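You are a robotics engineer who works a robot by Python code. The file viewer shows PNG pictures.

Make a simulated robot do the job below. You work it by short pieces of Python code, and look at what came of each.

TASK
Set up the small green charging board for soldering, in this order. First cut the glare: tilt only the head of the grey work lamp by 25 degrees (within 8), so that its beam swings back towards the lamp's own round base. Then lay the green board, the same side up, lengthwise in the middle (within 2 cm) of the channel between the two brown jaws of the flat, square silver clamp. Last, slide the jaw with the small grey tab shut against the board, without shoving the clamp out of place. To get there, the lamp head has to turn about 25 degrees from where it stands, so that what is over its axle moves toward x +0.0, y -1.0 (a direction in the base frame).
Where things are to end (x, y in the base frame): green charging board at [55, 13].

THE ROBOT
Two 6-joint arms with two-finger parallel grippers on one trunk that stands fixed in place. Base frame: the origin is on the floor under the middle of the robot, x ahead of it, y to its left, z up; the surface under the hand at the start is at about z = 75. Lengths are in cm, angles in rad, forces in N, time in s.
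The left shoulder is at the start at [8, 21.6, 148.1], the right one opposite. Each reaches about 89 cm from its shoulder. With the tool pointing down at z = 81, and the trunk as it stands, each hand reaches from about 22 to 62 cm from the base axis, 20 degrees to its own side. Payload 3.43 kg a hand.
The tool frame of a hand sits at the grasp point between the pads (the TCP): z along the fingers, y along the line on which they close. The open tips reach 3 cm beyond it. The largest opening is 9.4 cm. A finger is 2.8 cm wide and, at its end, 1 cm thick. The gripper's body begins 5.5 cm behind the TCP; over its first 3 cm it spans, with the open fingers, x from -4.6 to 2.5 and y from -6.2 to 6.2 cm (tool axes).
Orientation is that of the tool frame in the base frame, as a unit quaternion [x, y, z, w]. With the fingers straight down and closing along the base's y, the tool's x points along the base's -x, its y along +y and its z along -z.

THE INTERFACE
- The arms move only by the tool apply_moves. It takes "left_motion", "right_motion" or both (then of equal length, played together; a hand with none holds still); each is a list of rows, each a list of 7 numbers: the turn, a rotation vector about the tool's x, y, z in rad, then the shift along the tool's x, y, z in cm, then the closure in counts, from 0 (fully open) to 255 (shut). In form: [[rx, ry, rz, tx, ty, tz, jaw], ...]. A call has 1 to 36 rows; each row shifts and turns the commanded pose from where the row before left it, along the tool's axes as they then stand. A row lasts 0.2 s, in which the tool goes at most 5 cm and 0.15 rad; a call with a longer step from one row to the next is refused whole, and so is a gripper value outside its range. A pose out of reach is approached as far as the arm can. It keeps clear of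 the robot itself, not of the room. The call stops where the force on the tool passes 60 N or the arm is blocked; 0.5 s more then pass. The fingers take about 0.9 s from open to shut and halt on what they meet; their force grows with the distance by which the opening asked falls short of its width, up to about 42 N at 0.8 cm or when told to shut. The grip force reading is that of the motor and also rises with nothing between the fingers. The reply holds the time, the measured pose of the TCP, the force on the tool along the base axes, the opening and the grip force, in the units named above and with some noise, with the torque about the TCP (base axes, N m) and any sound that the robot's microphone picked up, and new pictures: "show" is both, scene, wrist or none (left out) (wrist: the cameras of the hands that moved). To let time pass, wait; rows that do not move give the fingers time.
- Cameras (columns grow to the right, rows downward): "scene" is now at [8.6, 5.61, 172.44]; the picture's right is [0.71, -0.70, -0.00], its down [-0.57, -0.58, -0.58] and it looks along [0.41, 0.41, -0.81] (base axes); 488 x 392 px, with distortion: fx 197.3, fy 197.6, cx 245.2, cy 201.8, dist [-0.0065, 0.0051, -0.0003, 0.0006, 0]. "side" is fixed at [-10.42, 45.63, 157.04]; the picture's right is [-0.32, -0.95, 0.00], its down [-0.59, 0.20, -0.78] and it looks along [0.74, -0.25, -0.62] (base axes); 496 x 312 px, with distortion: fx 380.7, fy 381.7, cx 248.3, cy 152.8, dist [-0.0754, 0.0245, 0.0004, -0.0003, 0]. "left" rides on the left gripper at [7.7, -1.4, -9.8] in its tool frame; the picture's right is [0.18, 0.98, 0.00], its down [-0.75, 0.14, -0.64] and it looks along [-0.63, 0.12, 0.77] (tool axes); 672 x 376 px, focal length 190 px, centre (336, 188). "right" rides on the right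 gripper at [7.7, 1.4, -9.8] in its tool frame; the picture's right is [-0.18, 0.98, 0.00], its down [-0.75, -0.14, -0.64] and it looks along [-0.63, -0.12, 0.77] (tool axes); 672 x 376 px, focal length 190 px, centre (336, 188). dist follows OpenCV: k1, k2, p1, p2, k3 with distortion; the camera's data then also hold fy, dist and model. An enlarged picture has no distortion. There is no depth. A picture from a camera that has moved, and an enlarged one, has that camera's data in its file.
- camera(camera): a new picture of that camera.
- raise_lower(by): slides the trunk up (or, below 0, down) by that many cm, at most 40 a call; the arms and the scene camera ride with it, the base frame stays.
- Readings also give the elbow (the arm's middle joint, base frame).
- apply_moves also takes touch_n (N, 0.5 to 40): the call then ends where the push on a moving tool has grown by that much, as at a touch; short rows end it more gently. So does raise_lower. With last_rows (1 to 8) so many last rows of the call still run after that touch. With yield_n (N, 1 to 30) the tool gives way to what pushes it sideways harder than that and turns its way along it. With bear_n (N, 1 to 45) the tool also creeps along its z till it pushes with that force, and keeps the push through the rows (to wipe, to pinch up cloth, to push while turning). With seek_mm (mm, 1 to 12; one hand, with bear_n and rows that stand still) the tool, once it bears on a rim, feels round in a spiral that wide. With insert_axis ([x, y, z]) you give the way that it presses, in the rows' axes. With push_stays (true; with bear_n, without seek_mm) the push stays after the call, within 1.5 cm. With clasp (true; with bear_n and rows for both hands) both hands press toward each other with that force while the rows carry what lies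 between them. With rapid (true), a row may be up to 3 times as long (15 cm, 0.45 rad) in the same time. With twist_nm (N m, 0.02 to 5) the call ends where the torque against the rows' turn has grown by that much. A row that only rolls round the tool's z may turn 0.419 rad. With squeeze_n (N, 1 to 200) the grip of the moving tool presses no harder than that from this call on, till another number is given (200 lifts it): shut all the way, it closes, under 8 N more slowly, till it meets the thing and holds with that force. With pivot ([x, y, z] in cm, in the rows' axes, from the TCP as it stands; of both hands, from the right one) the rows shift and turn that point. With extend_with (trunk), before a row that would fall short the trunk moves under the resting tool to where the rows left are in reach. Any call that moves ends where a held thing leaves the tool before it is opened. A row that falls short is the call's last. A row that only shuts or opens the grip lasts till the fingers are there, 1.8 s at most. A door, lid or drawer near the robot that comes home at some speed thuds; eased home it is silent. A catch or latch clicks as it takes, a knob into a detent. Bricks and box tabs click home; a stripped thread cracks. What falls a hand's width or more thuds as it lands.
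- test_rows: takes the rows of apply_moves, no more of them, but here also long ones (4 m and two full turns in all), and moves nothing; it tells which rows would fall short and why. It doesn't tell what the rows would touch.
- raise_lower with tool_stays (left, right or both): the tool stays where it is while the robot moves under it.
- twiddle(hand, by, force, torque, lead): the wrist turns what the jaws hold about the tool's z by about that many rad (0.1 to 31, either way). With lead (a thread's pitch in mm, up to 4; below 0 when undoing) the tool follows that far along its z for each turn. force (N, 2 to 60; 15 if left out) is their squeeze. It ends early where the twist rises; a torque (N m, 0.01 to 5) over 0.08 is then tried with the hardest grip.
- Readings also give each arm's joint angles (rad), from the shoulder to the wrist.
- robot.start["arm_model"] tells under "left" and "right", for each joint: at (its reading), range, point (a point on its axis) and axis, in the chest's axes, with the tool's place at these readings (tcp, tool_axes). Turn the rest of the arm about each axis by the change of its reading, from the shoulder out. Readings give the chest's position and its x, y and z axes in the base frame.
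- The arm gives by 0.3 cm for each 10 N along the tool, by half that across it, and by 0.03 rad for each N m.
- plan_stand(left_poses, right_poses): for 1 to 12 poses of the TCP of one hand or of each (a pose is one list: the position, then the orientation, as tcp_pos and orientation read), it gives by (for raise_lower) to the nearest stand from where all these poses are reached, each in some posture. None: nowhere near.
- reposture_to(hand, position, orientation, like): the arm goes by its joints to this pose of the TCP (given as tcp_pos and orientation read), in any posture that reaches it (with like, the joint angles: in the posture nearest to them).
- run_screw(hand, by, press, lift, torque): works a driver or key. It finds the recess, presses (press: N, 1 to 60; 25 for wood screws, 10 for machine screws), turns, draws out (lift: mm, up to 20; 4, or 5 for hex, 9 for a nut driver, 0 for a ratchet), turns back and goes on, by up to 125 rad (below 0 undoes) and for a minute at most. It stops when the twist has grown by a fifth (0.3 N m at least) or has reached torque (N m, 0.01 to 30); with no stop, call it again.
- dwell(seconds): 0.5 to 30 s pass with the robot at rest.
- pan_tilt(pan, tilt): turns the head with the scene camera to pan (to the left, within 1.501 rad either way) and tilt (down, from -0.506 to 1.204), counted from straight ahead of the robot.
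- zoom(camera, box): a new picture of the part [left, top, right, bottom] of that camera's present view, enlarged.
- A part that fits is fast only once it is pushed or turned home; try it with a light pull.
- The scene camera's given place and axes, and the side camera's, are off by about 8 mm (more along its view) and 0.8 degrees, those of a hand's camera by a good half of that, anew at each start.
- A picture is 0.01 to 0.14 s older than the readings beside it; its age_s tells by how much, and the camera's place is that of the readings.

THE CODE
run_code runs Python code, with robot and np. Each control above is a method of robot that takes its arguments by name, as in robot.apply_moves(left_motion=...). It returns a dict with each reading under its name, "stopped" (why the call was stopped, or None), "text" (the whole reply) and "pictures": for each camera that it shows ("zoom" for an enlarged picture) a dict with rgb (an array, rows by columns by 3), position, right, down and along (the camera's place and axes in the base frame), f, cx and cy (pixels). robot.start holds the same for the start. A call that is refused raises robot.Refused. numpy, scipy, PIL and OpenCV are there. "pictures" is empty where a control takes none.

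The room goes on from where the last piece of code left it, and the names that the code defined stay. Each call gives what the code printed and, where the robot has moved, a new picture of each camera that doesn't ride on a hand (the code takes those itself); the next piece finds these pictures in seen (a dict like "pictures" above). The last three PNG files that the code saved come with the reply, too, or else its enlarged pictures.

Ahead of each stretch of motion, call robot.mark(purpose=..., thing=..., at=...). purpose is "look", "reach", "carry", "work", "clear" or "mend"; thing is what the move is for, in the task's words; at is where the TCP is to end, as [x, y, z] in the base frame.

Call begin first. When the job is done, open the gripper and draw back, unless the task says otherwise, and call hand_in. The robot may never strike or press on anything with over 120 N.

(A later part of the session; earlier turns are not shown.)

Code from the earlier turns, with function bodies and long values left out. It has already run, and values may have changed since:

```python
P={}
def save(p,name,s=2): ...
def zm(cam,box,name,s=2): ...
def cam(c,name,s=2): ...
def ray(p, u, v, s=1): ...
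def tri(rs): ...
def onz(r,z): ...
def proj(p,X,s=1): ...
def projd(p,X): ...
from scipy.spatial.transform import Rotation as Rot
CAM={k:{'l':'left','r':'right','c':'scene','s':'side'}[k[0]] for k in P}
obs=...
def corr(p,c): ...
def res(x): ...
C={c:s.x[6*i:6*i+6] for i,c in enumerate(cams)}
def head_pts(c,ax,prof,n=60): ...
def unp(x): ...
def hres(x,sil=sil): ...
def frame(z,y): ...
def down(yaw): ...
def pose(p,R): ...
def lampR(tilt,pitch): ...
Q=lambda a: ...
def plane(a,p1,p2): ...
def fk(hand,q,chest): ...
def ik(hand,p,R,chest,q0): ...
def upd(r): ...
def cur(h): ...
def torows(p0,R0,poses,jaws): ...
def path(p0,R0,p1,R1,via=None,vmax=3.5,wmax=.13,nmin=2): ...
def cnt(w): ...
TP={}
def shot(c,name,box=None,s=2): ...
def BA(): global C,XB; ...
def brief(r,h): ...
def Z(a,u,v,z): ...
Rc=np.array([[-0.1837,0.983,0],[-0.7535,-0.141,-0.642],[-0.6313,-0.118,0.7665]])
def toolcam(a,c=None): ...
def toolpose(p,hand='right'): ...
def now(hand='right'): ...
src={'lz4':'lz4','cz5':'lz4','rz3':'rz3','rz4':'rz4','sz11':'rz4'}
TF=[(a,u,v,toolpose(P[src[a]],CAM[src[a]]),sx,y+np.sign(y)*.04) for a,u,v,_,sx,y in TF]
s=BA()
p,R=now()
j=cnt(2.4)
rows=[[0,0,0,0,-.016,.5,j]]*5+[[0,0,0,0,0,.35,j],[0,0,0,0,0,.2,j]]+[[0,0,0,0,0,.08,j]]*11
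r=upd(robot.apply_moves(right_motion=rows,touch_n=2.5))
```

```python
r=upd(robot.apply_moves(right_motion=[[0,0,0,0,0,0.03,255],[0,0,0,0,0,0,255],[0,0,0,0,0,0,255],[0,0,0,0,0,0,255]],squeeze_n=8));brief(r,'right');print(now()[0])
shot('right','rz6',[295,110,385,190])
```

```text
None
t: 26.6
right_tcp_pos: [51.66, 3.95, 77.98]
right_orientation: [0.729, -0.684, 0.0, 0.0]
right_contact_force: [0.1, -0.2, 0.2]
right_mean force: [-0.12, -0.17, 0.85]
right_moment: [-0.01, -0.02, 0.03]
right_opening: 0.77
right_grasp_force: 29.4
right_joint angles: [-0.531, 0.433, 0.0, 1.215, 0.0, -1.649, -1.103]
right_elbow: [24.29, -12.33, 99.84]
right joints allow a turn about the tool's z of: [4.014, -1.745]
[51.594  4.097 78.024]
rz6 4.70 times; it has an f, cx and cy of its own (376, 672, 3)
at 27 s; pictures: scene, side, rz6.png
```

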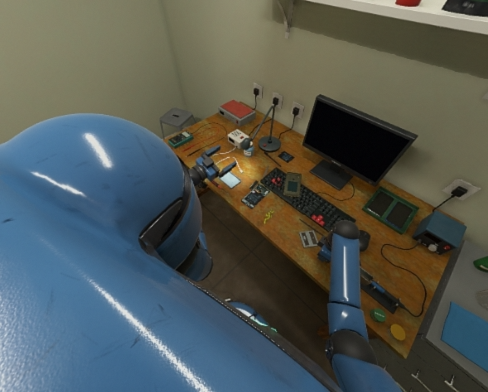

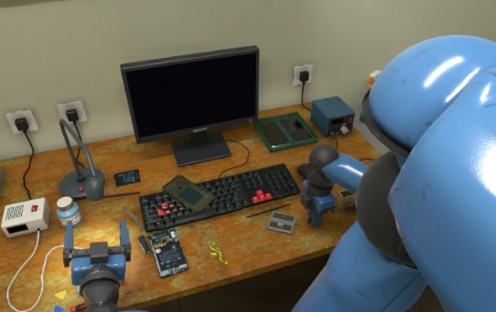

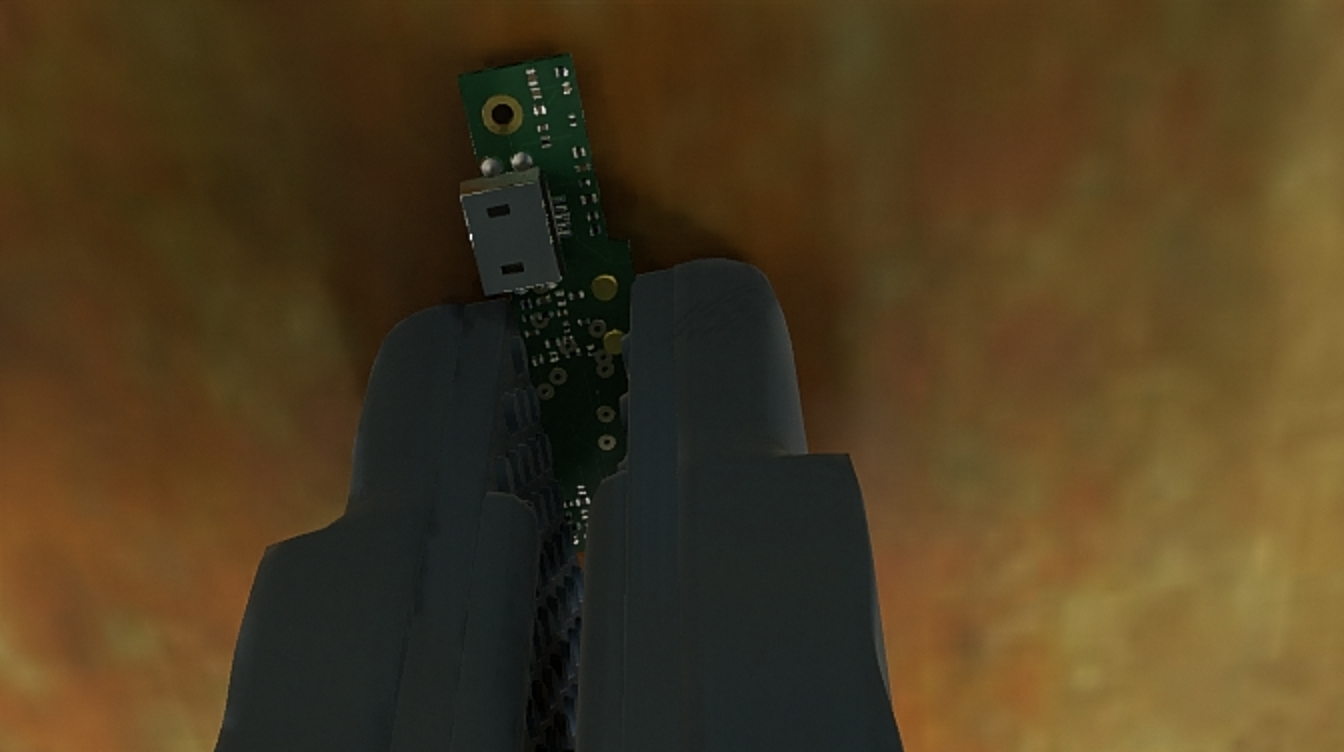

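```python
cc=np.mean([XB[k] for k in('j3','j4','m1','m2')],0)
dch=(XB['j4']-XB['j3']+XB['m1']-XB['m2']+XB['j1']-XB['j2']);yaw=np.degrees(np.arctan2(dch[1],dch[0]));print(cc,yaw)
RP=down(yaw);pp=cc-RP.apply([.8,0,0]);pp[2]=79.05
robot.mark(purpose='carry',thing='green charging board',at=list(map(float,pp)))
p0,R0=now()
lift=[(p0+[0,0,z],R0) for z in(.25,.75,1.5)]
ps=lift+path(lift[-1][0],R0,pp+[0,0,1.9],RP,via=[p0+[0,0,5.5],pp+[0,0,4.5]],vmax=1.9,wmax=.1)
r=upd(robot.apply_moves(right_motion=torows(p0,R0,ps,[255]*len(ps))));brief(r,'right');print(now()[0],pp)
shot('right','rz7',[280,85,400,195]);shot('side','sz13',[258,195,308,237],2.5)
```

```text
[54.681 12.712 76.082] 53.72073151021478
None
t: 29.7
right_tcp_pos: [55.1, 13.34, 80.75]
right_orientation: [-0.452, 0.892, -0.002, 0.0]
right_contact_force: [-0.3, 0.4, 0.1]
right_moment: [-0.01, -0.03, 0.05]
right_opening: 0.77
right_grasp_force: 29.3
right_joint angles: [-0.637, 0.735, 0.0, 0.785, -0.003, -1.52, -0.3]
right_elbow: [29.83, -5.69, 106.76]
right joints allow a turn about the tool's z of: [3.316, -2.618]
[55.206 13.308 80.7  ] [55.154 13.357 79.05 ]
rz7 3.42 times; it has an f, cx and cy of its own (376, 672, 3)
sz13 7.36 times; it has an f, cx and cy of its own (312, 496, 3)
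at 30 s; pictures: scene, side, rz7.png, sz13.png
```

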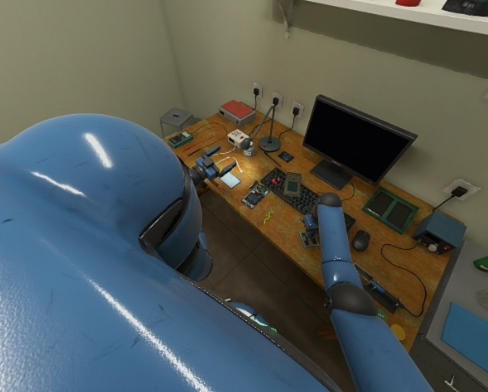

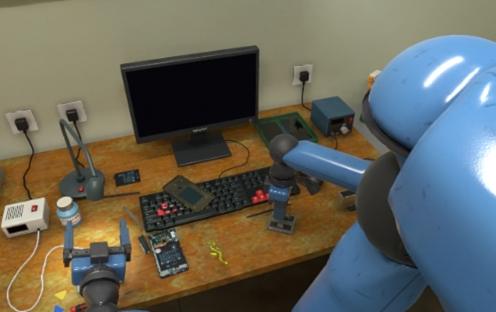

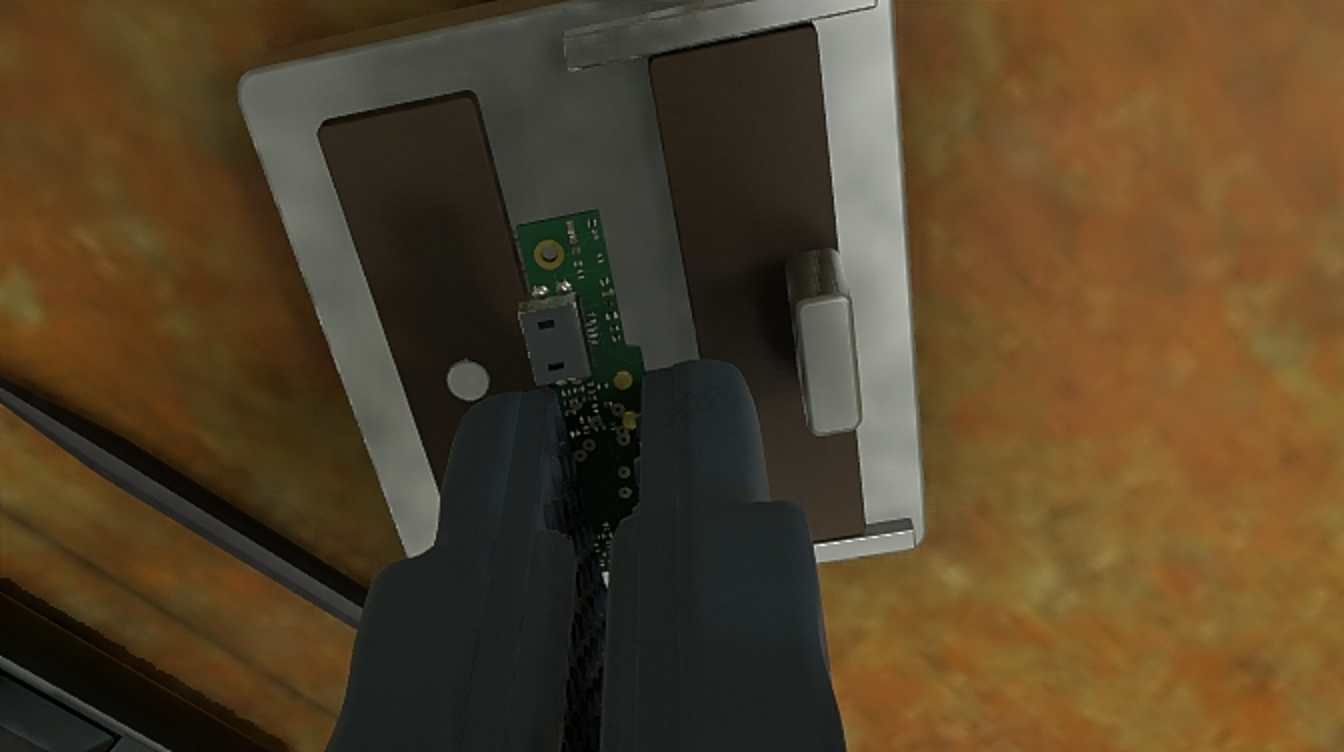

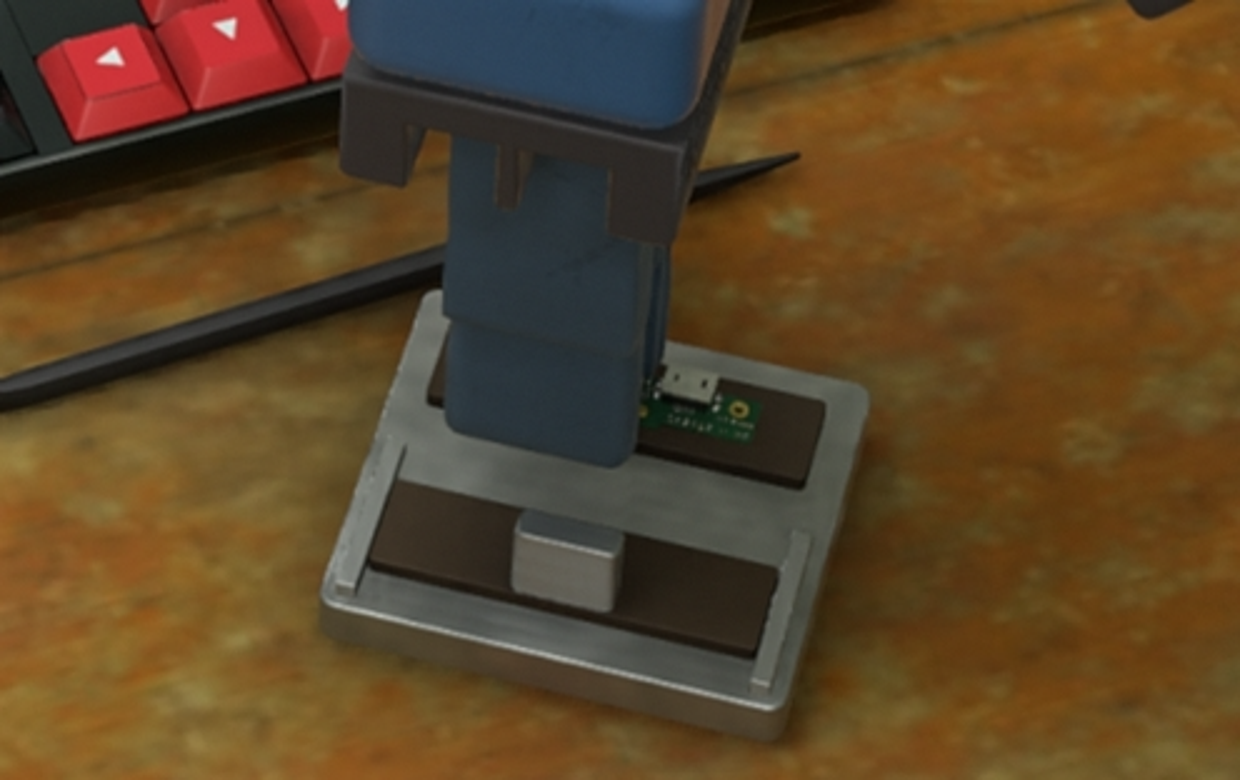

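```python
obs['screw']+=[('rz7',468,381)];obs['j2']+=[('rz7',317,129)];obs['j3']+=[('rz7',471,96)];obs['m2']+=[('rz7',649,62)]
obs['hole']+=[('rz5',498,105)];obs['h2']+=[('rz5',661,583)]
s=BA()
for k in('screw','hole','h2','j1','j2','j3','j4','m1','m2'):print(k,XB[k])
p,R=now();zj=np.mean([XB[k][2] for k in('j2','j3','m2')])
def T(a,uv,z):
    p,R=toolpose(P[a]);return R.inv().apply(Z(a,*uv,z)-p).round(2)
for n,uv,z in[('fix back',(317,129),zj),('fix back2',(440,490),zj),('fix front',(471,96),zj),('fix front2',(519,280),zj),('mov front',(649,62),zj),('mov front2',(698,358),zj),('mov back',(817,27),zj),('mov back2',(865,530),zj),('screw',(468,381),zj+.05),
  ('tab',(795,302),zj+1.15),('tab',(850,294),zj+1.15),('tab',(812,437),zj+1.15),('tab',(862,430),zj+1.15),('tabfoot',(786,257),zj),('tabfoot',(836,249),zj),('plate',(238,78),zj-.2),('plate',(407,556),zj-.2),('plate',(891,5),zj-.2),
  ('board',(516,225),p[2]-2.85),('board',(598,209),p[2]-2.85),('board',(640,346),p[2]-2.85),('usb',(518,314),p[2]-2.58),('usb',(535,386),p[2]-2.58),('fing',(750,390),p[2]-2.4)]:print(n,T('rz7',uv,z))
print(tri([ray(Q('rz7'),829,365,2),ray(Q('sz13'),570,532,2.5)]))
print('plate',tri([ray(Q('rz7'),242,80,2),ray(Q('sz13'),866,387,2.5)]))
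```

```text
{'scene': array([ 0.24 , -0.175,  1.206, -0.004, -0.002, -0.008]), 'side': array([ 0.432, -0.085, -0.219,  0.003,  0.002, -0.002]), 'left': array([-0.043, -0.133,  0.5  ,  0.   ,  0.008,  0.007]), 'right': array([ 0.347,  0.095,  0.66 , -0.004, -0.009, -0.001])} 27.412609984007087 251 [1.355 2.834]
screw [56.121 11.638 76.155]
hole [52.047  1.332 75.233]
h2 [51.359  5.433 75.258]
j1 [58.502 13.589 76.108]
j2 [54.996  8.794 76.079]
j3 [53.67   9.76  76.084]
j4 [57.158 14.555 76.084]
m1 [55.671 15.611 76.13 ]
m2 [52.22  10.857 76.035]
fix back [ 3.75 -2.5   4.64]
fix back2 [-0.58 -2.48  4.63]
fix front [ 3.76 -0.86  4.63]
fix front2 [ 1.83 -0.86  4.63]
mov front [3.75 0.96 4.63]
mov front2 [0.56 0.93 4.63]
mov back [3.75 2.64 4.63]
mov back2 [-2.11  2.63  4.62]
screw [ 0.79 -1.73  4.58]
tab [1.52 2.07 3.48]
tab [1.5  2.63 3.48]
tab [-0.05  2.08  3.48]
tab [-0.06  2.62  3.48]
tabfoot [1.54 2.07 4.63]
tabfoot [1.53 2.61 4.63]
plate [ 4.33 -3.18  4.84]
plate [-1.55 -3.25  4.84]
plate [3.76 3.38 4.83]
board [ 3.02 -0.43  2.85]
board [3.02 0.36 2.85]
board [1.62 0.48 2.85]
usb [ 2.29 -0.58  2.58]
usb [ 1.52 -0.6   2.58]
fing [1.18 1.5  2.4 ]
(array([52.85, 14.03, 77.33]), [0.01, 0.01])
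plate (array([55.18,  7.99, 75.96]), [0.02, 0.02])
at 30 s; pictures: none, as the robot has not moved
```

```python
rows=[[0,0,0,0,.01,.4,255]]*3+[[0,0,0,0,0,.2,255]]+[[0,0,0,0,0,.07,255]]*10
r=upd(robot.apply_moves(right_motion=rows,touch_n=2.0));brief(r,'right');print(now()[0])
shot('right','rz8',[280,85,400,195]);shot('side','sz14',[258,195,308,237],2.5)
```

```text
stopped in row 13 (right hand): the force on the tool changed by as much as was asked; the commanded pose now lies on the row's line, as far along as the tool got
t: 32.8
right_tcp_pos: [55.2, 13.34, 79.06]
right_orientation: [-0.452, 0.892, -0.002, 0.001]
right_contact_force: [0.8, 0.3, 1.3]
right_moment: [0.01, -0.02, 0.0]
right_opening: 0.77
right_grasp_force: 29.0
right_joint angles: [-0.639, 0.757, 0.0, 0.689, -0.003, -1.445, -0.3]
right_elbow: [30.23, -5.13, 107.3]
right joints allow a turn about the tool's z of: [3.316, -2.618]
stopped in row 13 (right hand): the force on the tool changed by as much as was asked; the commanded pose now lies on the row's line, as far along as the tool got
[55.109 13.424 79.154]
rz8 3.42 times; it has an f, cx and cy of its own (376, 672, 3)
sz14 7.36 times; it has an f, cx and cy of its own (312, 496, 3)
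at 33 s; pictures: scene, side, rz8.png, sz14.png
```

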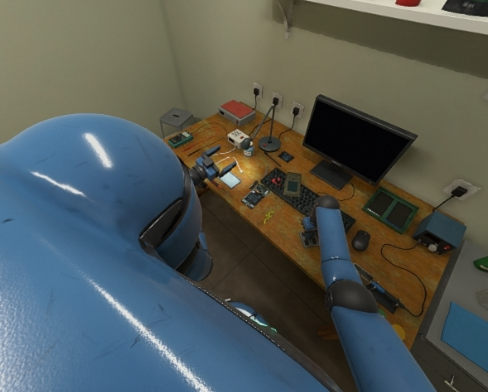

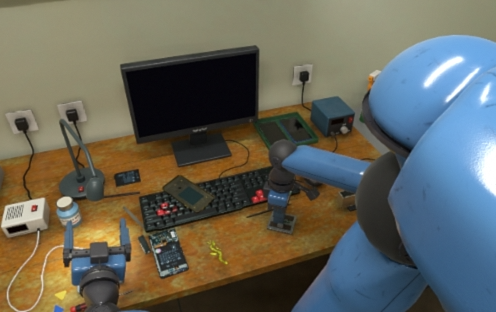

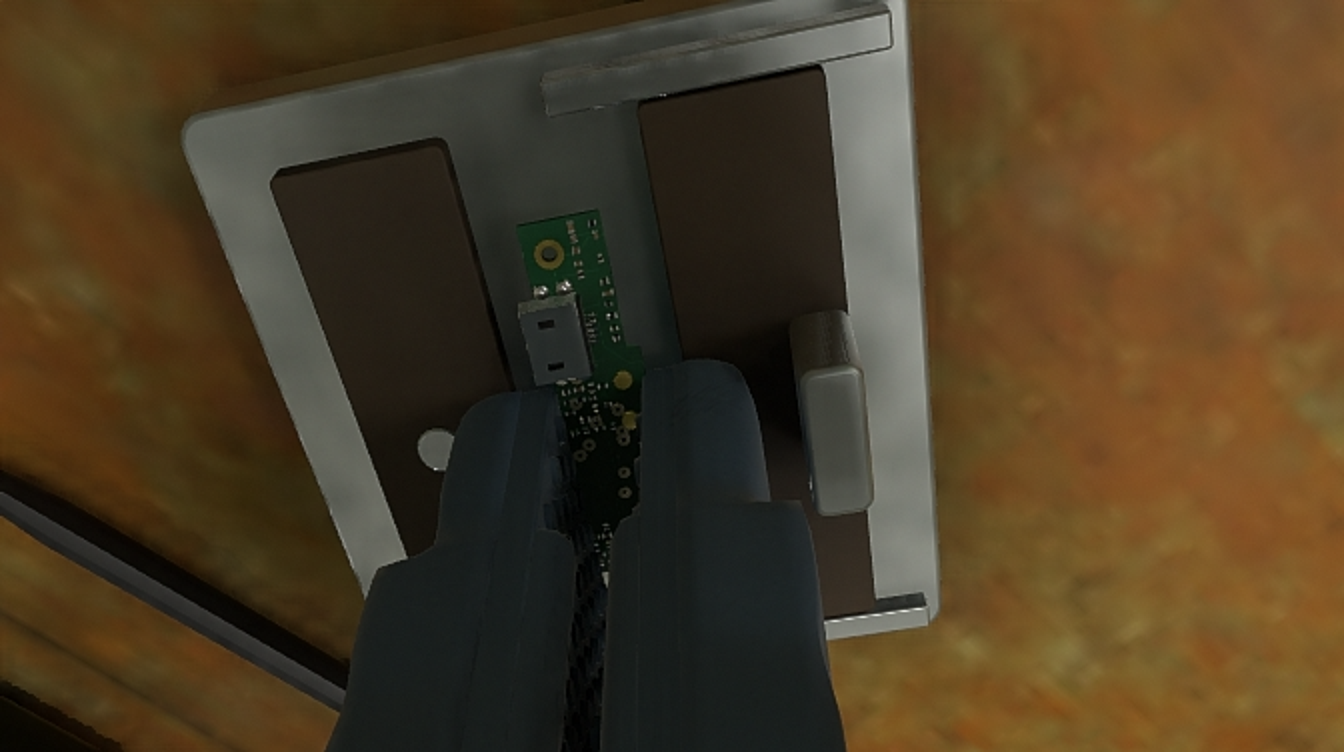

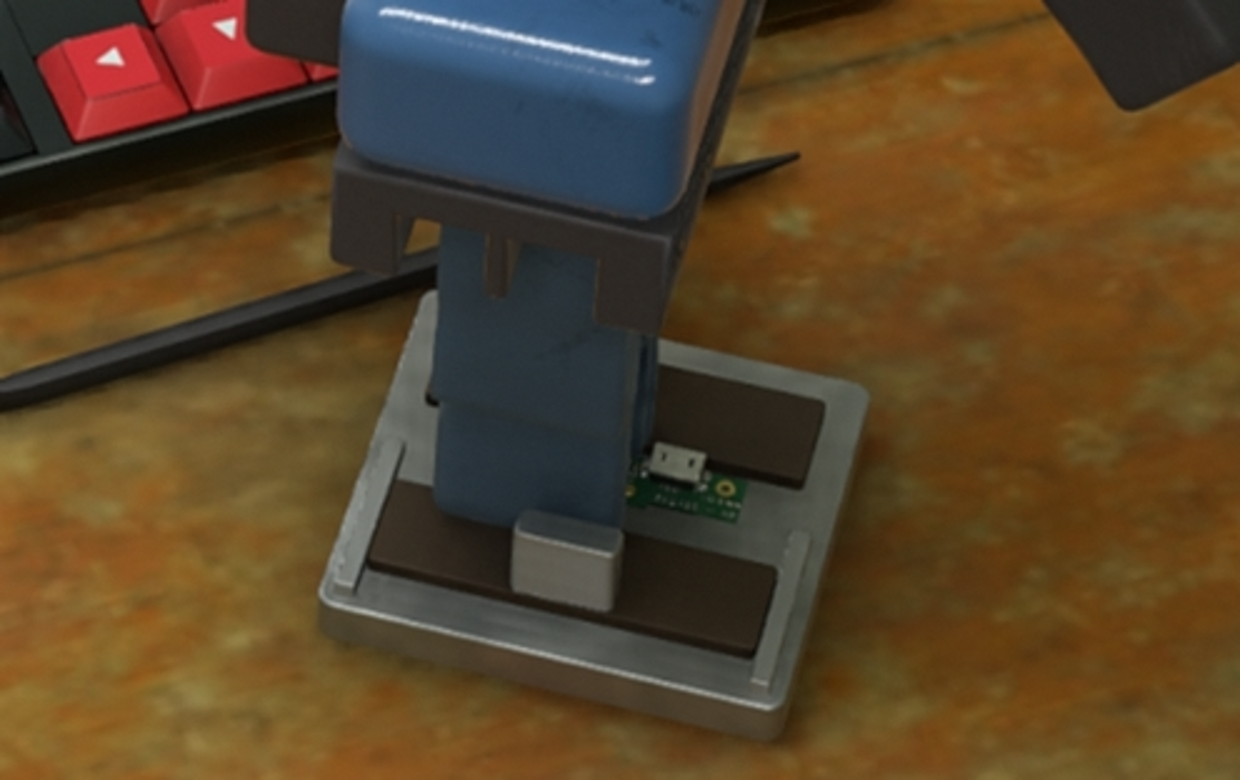

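```python
robot.mark(purpose='clear',thing='green charging board',at=[55.1,13.4,81.0])
j=cnt(1.3)
r=upd(robot.apply_moves(right_motion=[[0,0,0,0,0,-.05,255],[0,0,0,0,0,0,j]]));brief(r,'right');print(now()[0])
shot('right','rz9',[280,85,400,195]);shot('side','sz15',[258,195,308,237],2.5)
```

```text
None
t: 33.4
right_tcp_pos: [55.06, 13.31, 79.17]
right_orientation: [-0.452, 0.892, -0.002, 0.0]
right_contact_force: [1.1, 0.3, -0.2]
right_moment: [0.03, -0.03, 0.01]
right_opening: 1.25
right_grasp_force: 0.0
right_joint angles: [-0.639, 0.75, 0.0, 0.703, -0.003, -1.454, -0.3]
right_elbow: [30.16, -5.46, 107.04]
right joints allow a turn about the tool's z of: [3.316, -2.618]
[55.115 13.369 79.221]
rz9 3.42 times; it has an f, cx and cy of its own (376, 672, 3)
sz15 7.36 times; it has an f, cx and cy of its own (312, 496, 3)
at 33 s; pictures: scene, side, rz9.png, sz15.png
```

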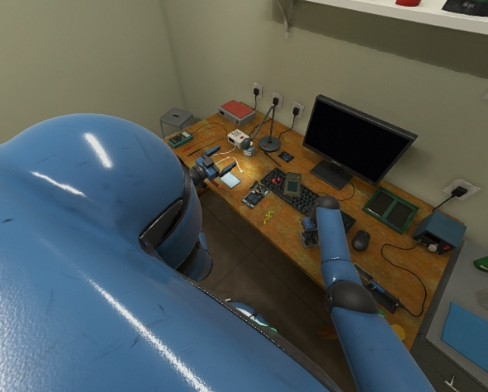

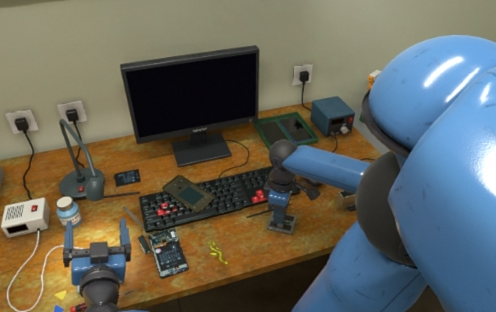

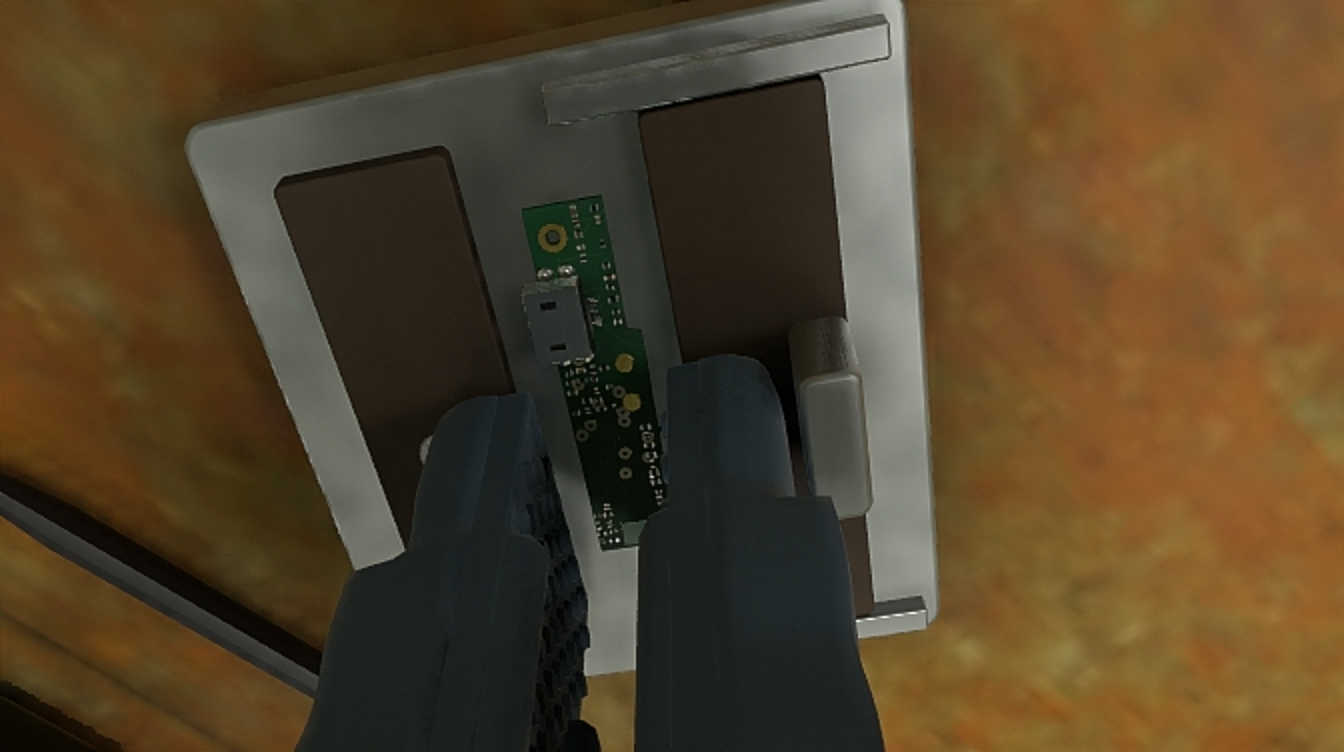

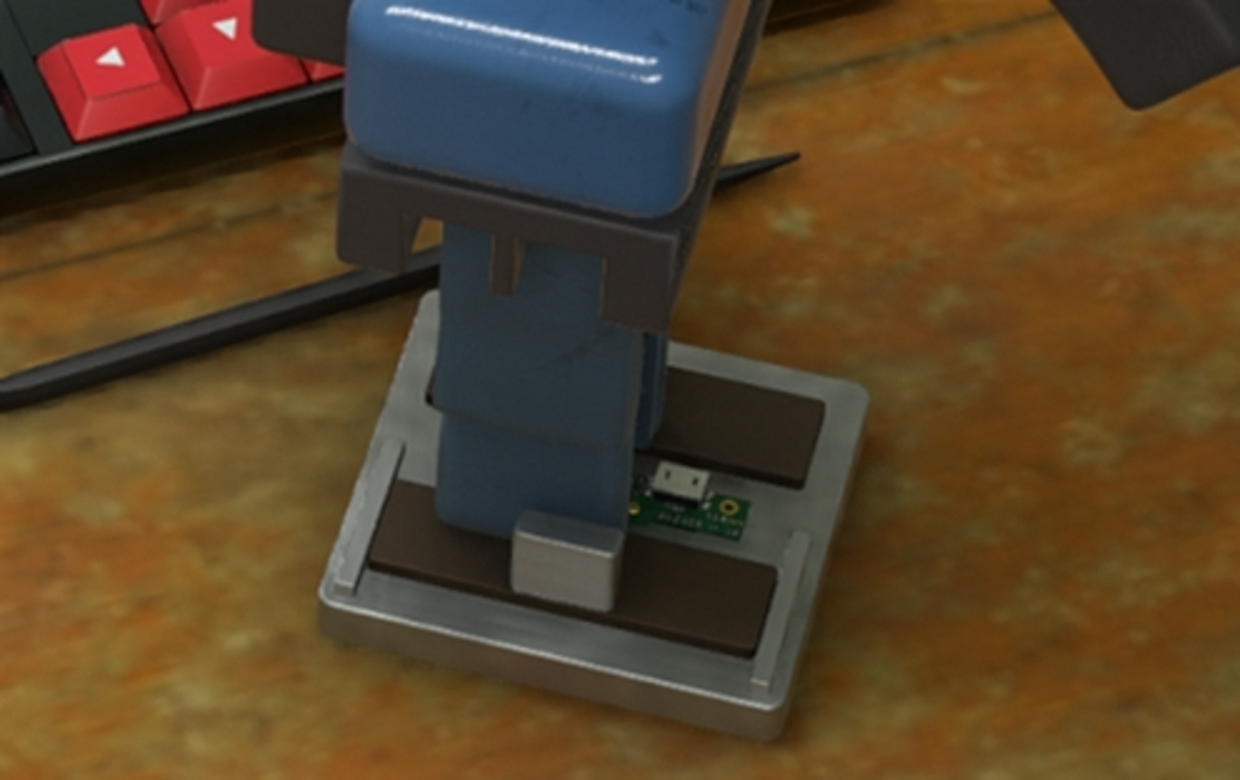

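```python
p0,R0=now()
robot.mark(purpose='reach',thing='jaw with the small grey tab',at=list(map(float,p0+R0.apply([.8,0,-.3]))))
j=cnt(1.3);j2=cnt(5.9)
rows=[[0,0,0,.05,0,-.5,j],[0,0,0,.1,0,-.8,j],[0,0,0,.15,0,-.6,j],[0,0,0,.1,0,-.25,j],[0,0,0,.1,0,-.1,cnt(3)],[0,0,0,.1,0,0,cnt(4.8)],[0,0,0,.1,0,.1,j2],[0,0,0,.1,0,.25,j2]]
r=upd(robot.apply_moves(right_motion=rows));brief(r,'right');print(now()[0])
shot('right','rz10',[280,85,400,195]);shot('side','sz16',[258,195,308,237],2.5)
```

```text
None
t: 35.3
right_tcp_pos: [54.55, 12.55, 81.15]
right_orientation: [-0.452, 0.892, 0.0, 0.001]
right_contact_force: [-1.0, 1.1, -0.4]
right_moment: [0.0, -0.02, 0.0]
right_opening: 5.89
right_grasp_force: 0.1
right_joint angles: [-0.634, 0.689, 0.0, 0.878, -0.003, -1.564, -0.305]
right_elbow: [28.65, -6.03, 105.67]
right joints allow a turn about the tool's z of: [3.316, -2.618]
[54.633 12.638 81.156]
rz10 3.42 times; it has an f, cx and cy of its own (376, 672, 3)
sz16 7.36 times; it has an f, cx and cy of its own (312, 496, 3)
at 35 s; pictures: scene, side, rz10.png, sz16.png
```

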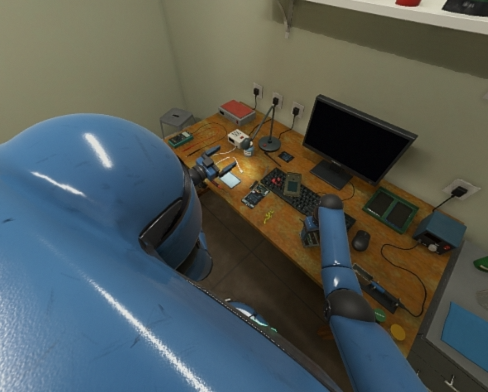

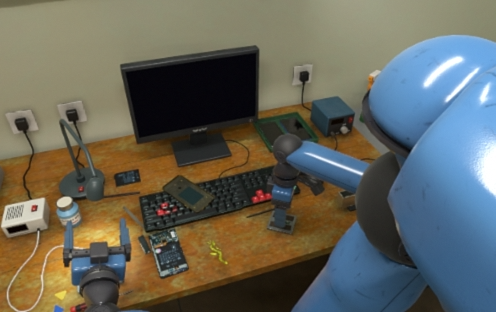

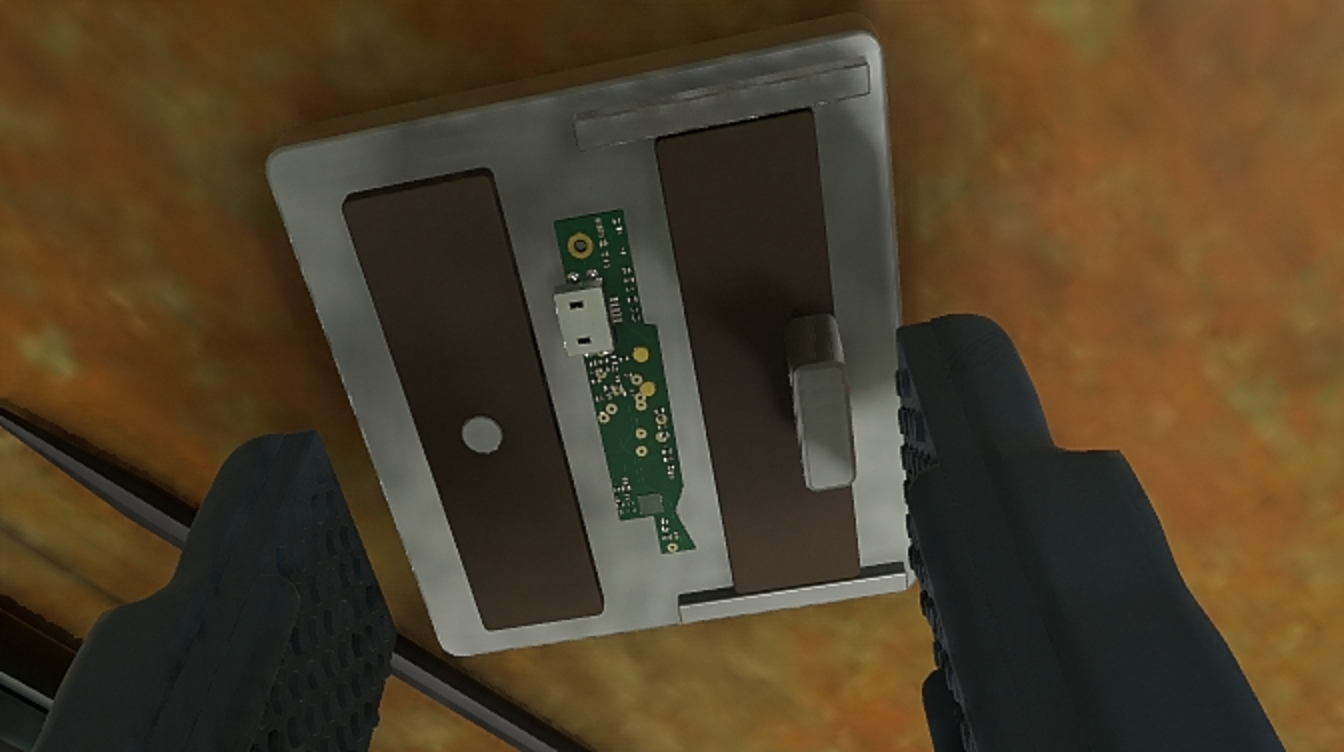

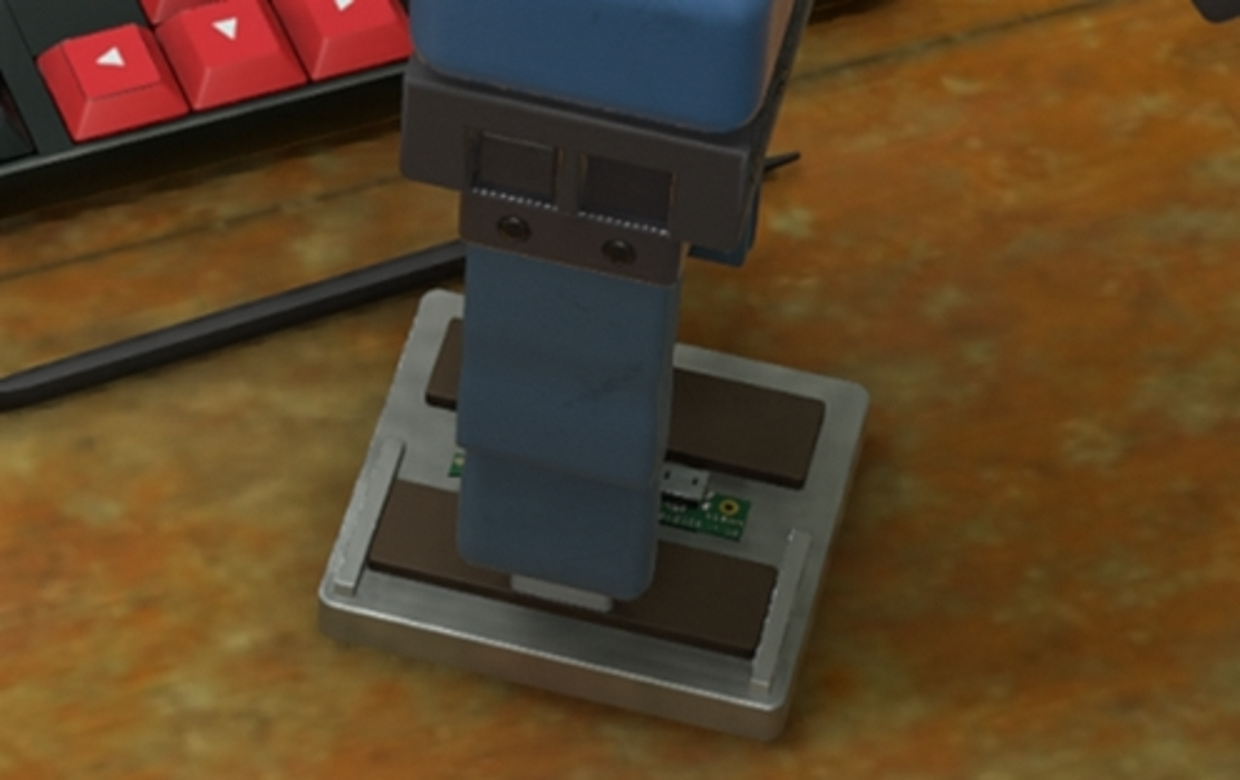

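```python
zj=76.12
for n,uv,z in[('fix front',(492,176),zj),('fix front2',(603,613),zj),('mov front',(655,143),zj),('mov front2',(735,592),zj),('mov back',(815,112),zj),('screw',(482,435),zj+.03),
  ('tabback',(846,362),zj+1.2),('tabback',(857,485),zj+1.2),('board',(554,221),zj-.15),('board',(619,520),zj-.15),('board',(656,324),zj-.15),('board',(683,488),zj-.15),('board',(696,548),zj-.15),('usb',(554,294),zj+.1)]:print(n,T('rz10',uv,z))
gap=2.95-T('rz10',(846,362),zj+1.2)[1];print('gap',gap)
assert .2<gap<.7
r=upd(robot.apply_moves(right_motion=[[0,0,0,0,0,z,j2] for z in(.4,.55,.5,.3)]))
p0,R0=now();print(p0)
robot.mark(purpose='work',thing='jaw with the small grey tab',at=list(map(float,p0+R0.apply([0,-gap-.9,0]))))
d=gap+.6;n=10
r=upd(robot.apply_moves(right_motion=[[0,0,0,0,-d/n,0,j2]]*n,touch_n=3));brief(r,'right');print(now()[0])
shot('right','rz11',[280,85,400,195]);shot('side','sz17',[258,195,308,237],2.5)
```

```text
fix front [ 2.85 -0.93  5.04]
fix front2 [-3.06 -0.97  5.05]
mov front [2.85 0.86 5.03]
mov front2 [-3.04  0.85  5.03]
mov back [2.86 2.55 5.02]
screw [-0.13 -1.86  5.02]
tabback [0.6  2.54 3.82]
tabback [-0.95  2.53  3.82]
board [ 2.2  -0.4   5.19]
board [-1.74 -0.47  5.19]
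board [0.81 0.49 5.18]
board [-1.42  0.42  5.19]
board [-2.35  0.44  5.19]
usb [ 1.48 -0.56  4.94]
gap 0.41000000000000014
[54.638 12.72  79.338]
None
t: 38.9
right_tcp_pos: [55.42, 12.0, 79.35]
right_orientation: [-0.452, 0.892, 0.0, 0.001]
right_contact_force: [0.1, 0.4, -0.9]
right_moment: [0.0, 0.0, -0.01]
right_opening: 5.91
right_grasp_force: 0.6
right_joint angles: [-0.616, 0.723, 0.0, 0.756, -0.003, -1.477, -0.323]
right_elbow: [29.8, -6.19, 106.24]
right joints allow a turn about the tool's z of: [3.316, -2.618]
[55.401 12.074 79.307]
rz11 3.42 times; it has an f, cx and cy of its own (376, 672, 3)
sz17 7.36 times; it has an f, cx and cy of its own (312, 496, 3)
at 39 s; pictures: scene, side, rz11.png, sz17.png
```

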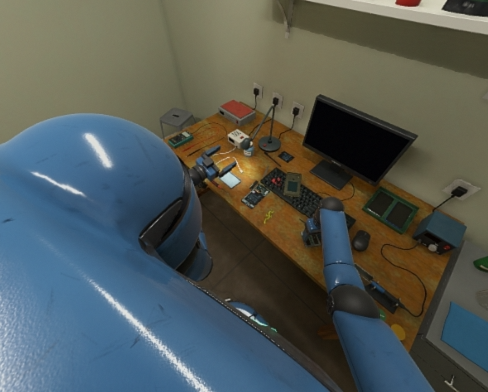

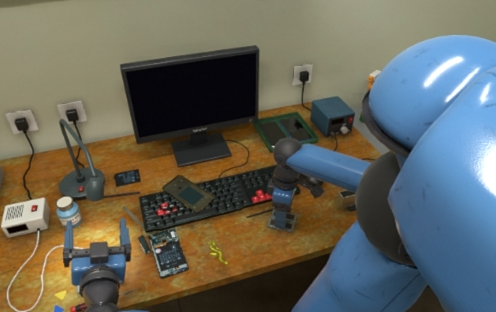

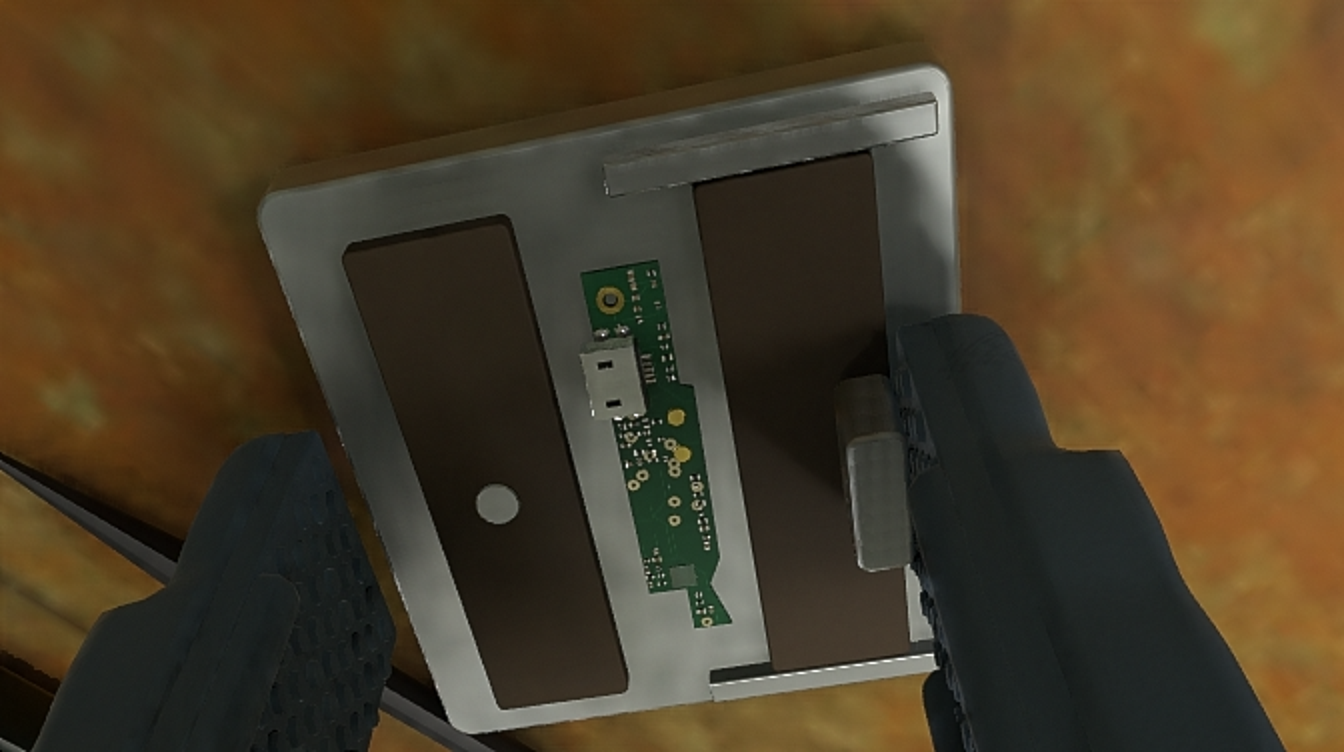

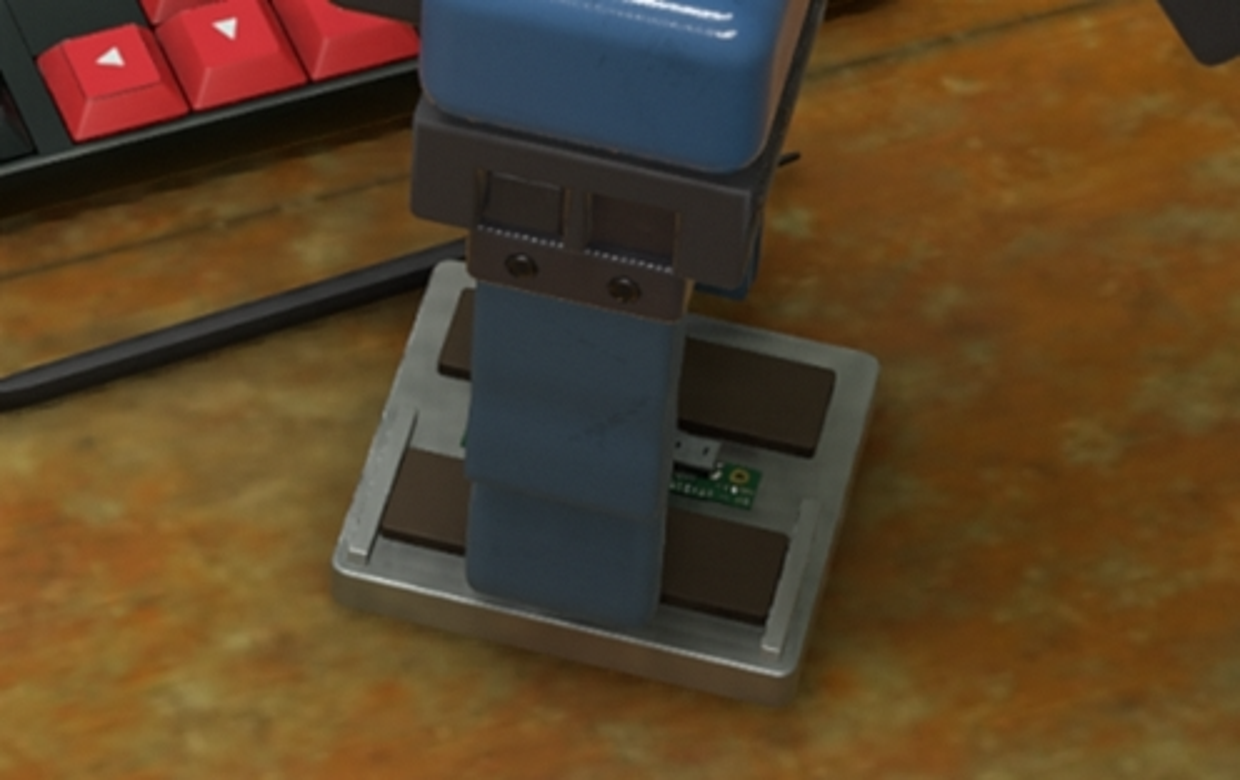

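```python
for n,uv,z in[('fix back',(342,260),zj),('fix back2',(498,709),zj),('fix front',(508,224),zj),('mov front',(692,186),zj),('mov back',(873,153),zj),('screw',(497,504),zj+.03)]:print(n,T('rz11',uv,z))
s0=Z('rz10',482,435,zj+.03);print('clamp shift',Z('rz11',497,504,zj+.03)-s0)
p0,R0=now()
robot.mark(purpose='mend',thing='silver clamp',at=list(map(float,p0+R0.apply([0,.55,.33]))))
rows=[[0,0,0,0,.12,0,j2],[0,0,0,0,.12,.04,j2]]+[[0,0,0,0,.01,.06,j2]]*11
r=upd(robot.apply_moves(right_motion=rows,touch_n=2));brief(r,'right');print(now()[0])
shot('right','rz12',[280,85,400,195]);shot('side','sz18',[258,195,308,237],2.5)
```

```text
fix back [ 2.89 -2.24  3.19]
fix back2 [-2.98 -2.25  3.2 ]
fix front [ 2.93 -0.56  3.19]
mov front [2.96 1.24 3.18]
mov back [2.94 2.94 3.18]
screw [-0.05 -1.47  3.16]
clamp shift [ 0.38 -0.39  0.  ]
stopped in row 12 (right hand): the force on the tool changed by as much as was asked; the commanded pose now lies on the row's line, as far along as the tool got
t: 41.9
right_tcp_pos: [55.21, 12.19, 78.76]
right_orientation: [-0.453, 0.891, -0.002, 0.0]
right_contact_force: [0.1, 0.0, 1.6]
right_moment: [0.01, 0.04, 0.0]
right_opening: 5.9
right_grasp_force: 0.4
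right_joint angles: [-0.623, 0.724, 0.0, 0.738, -0.002, -1.463, -0.318]
right_elbow: [29.94, -5.98, 106.41]
right joints allow a turn about the tool's z of: [3.316, -2.618]
stopped in row 12 (right hand): the force on the tool changed by as much as was asked; the commanded pose now lies on the row's line, as far along as the tool got
[55.279 12.31  78.763]
rz12 3.42 times; it has an f, cx and cy of its own (376, 672, 3)
sz18 7.36 times; it has an f, cx and cy of its own (312, 496, 3)
at 42 s; pictures: scene, side, rz12.png, sz18.png
```

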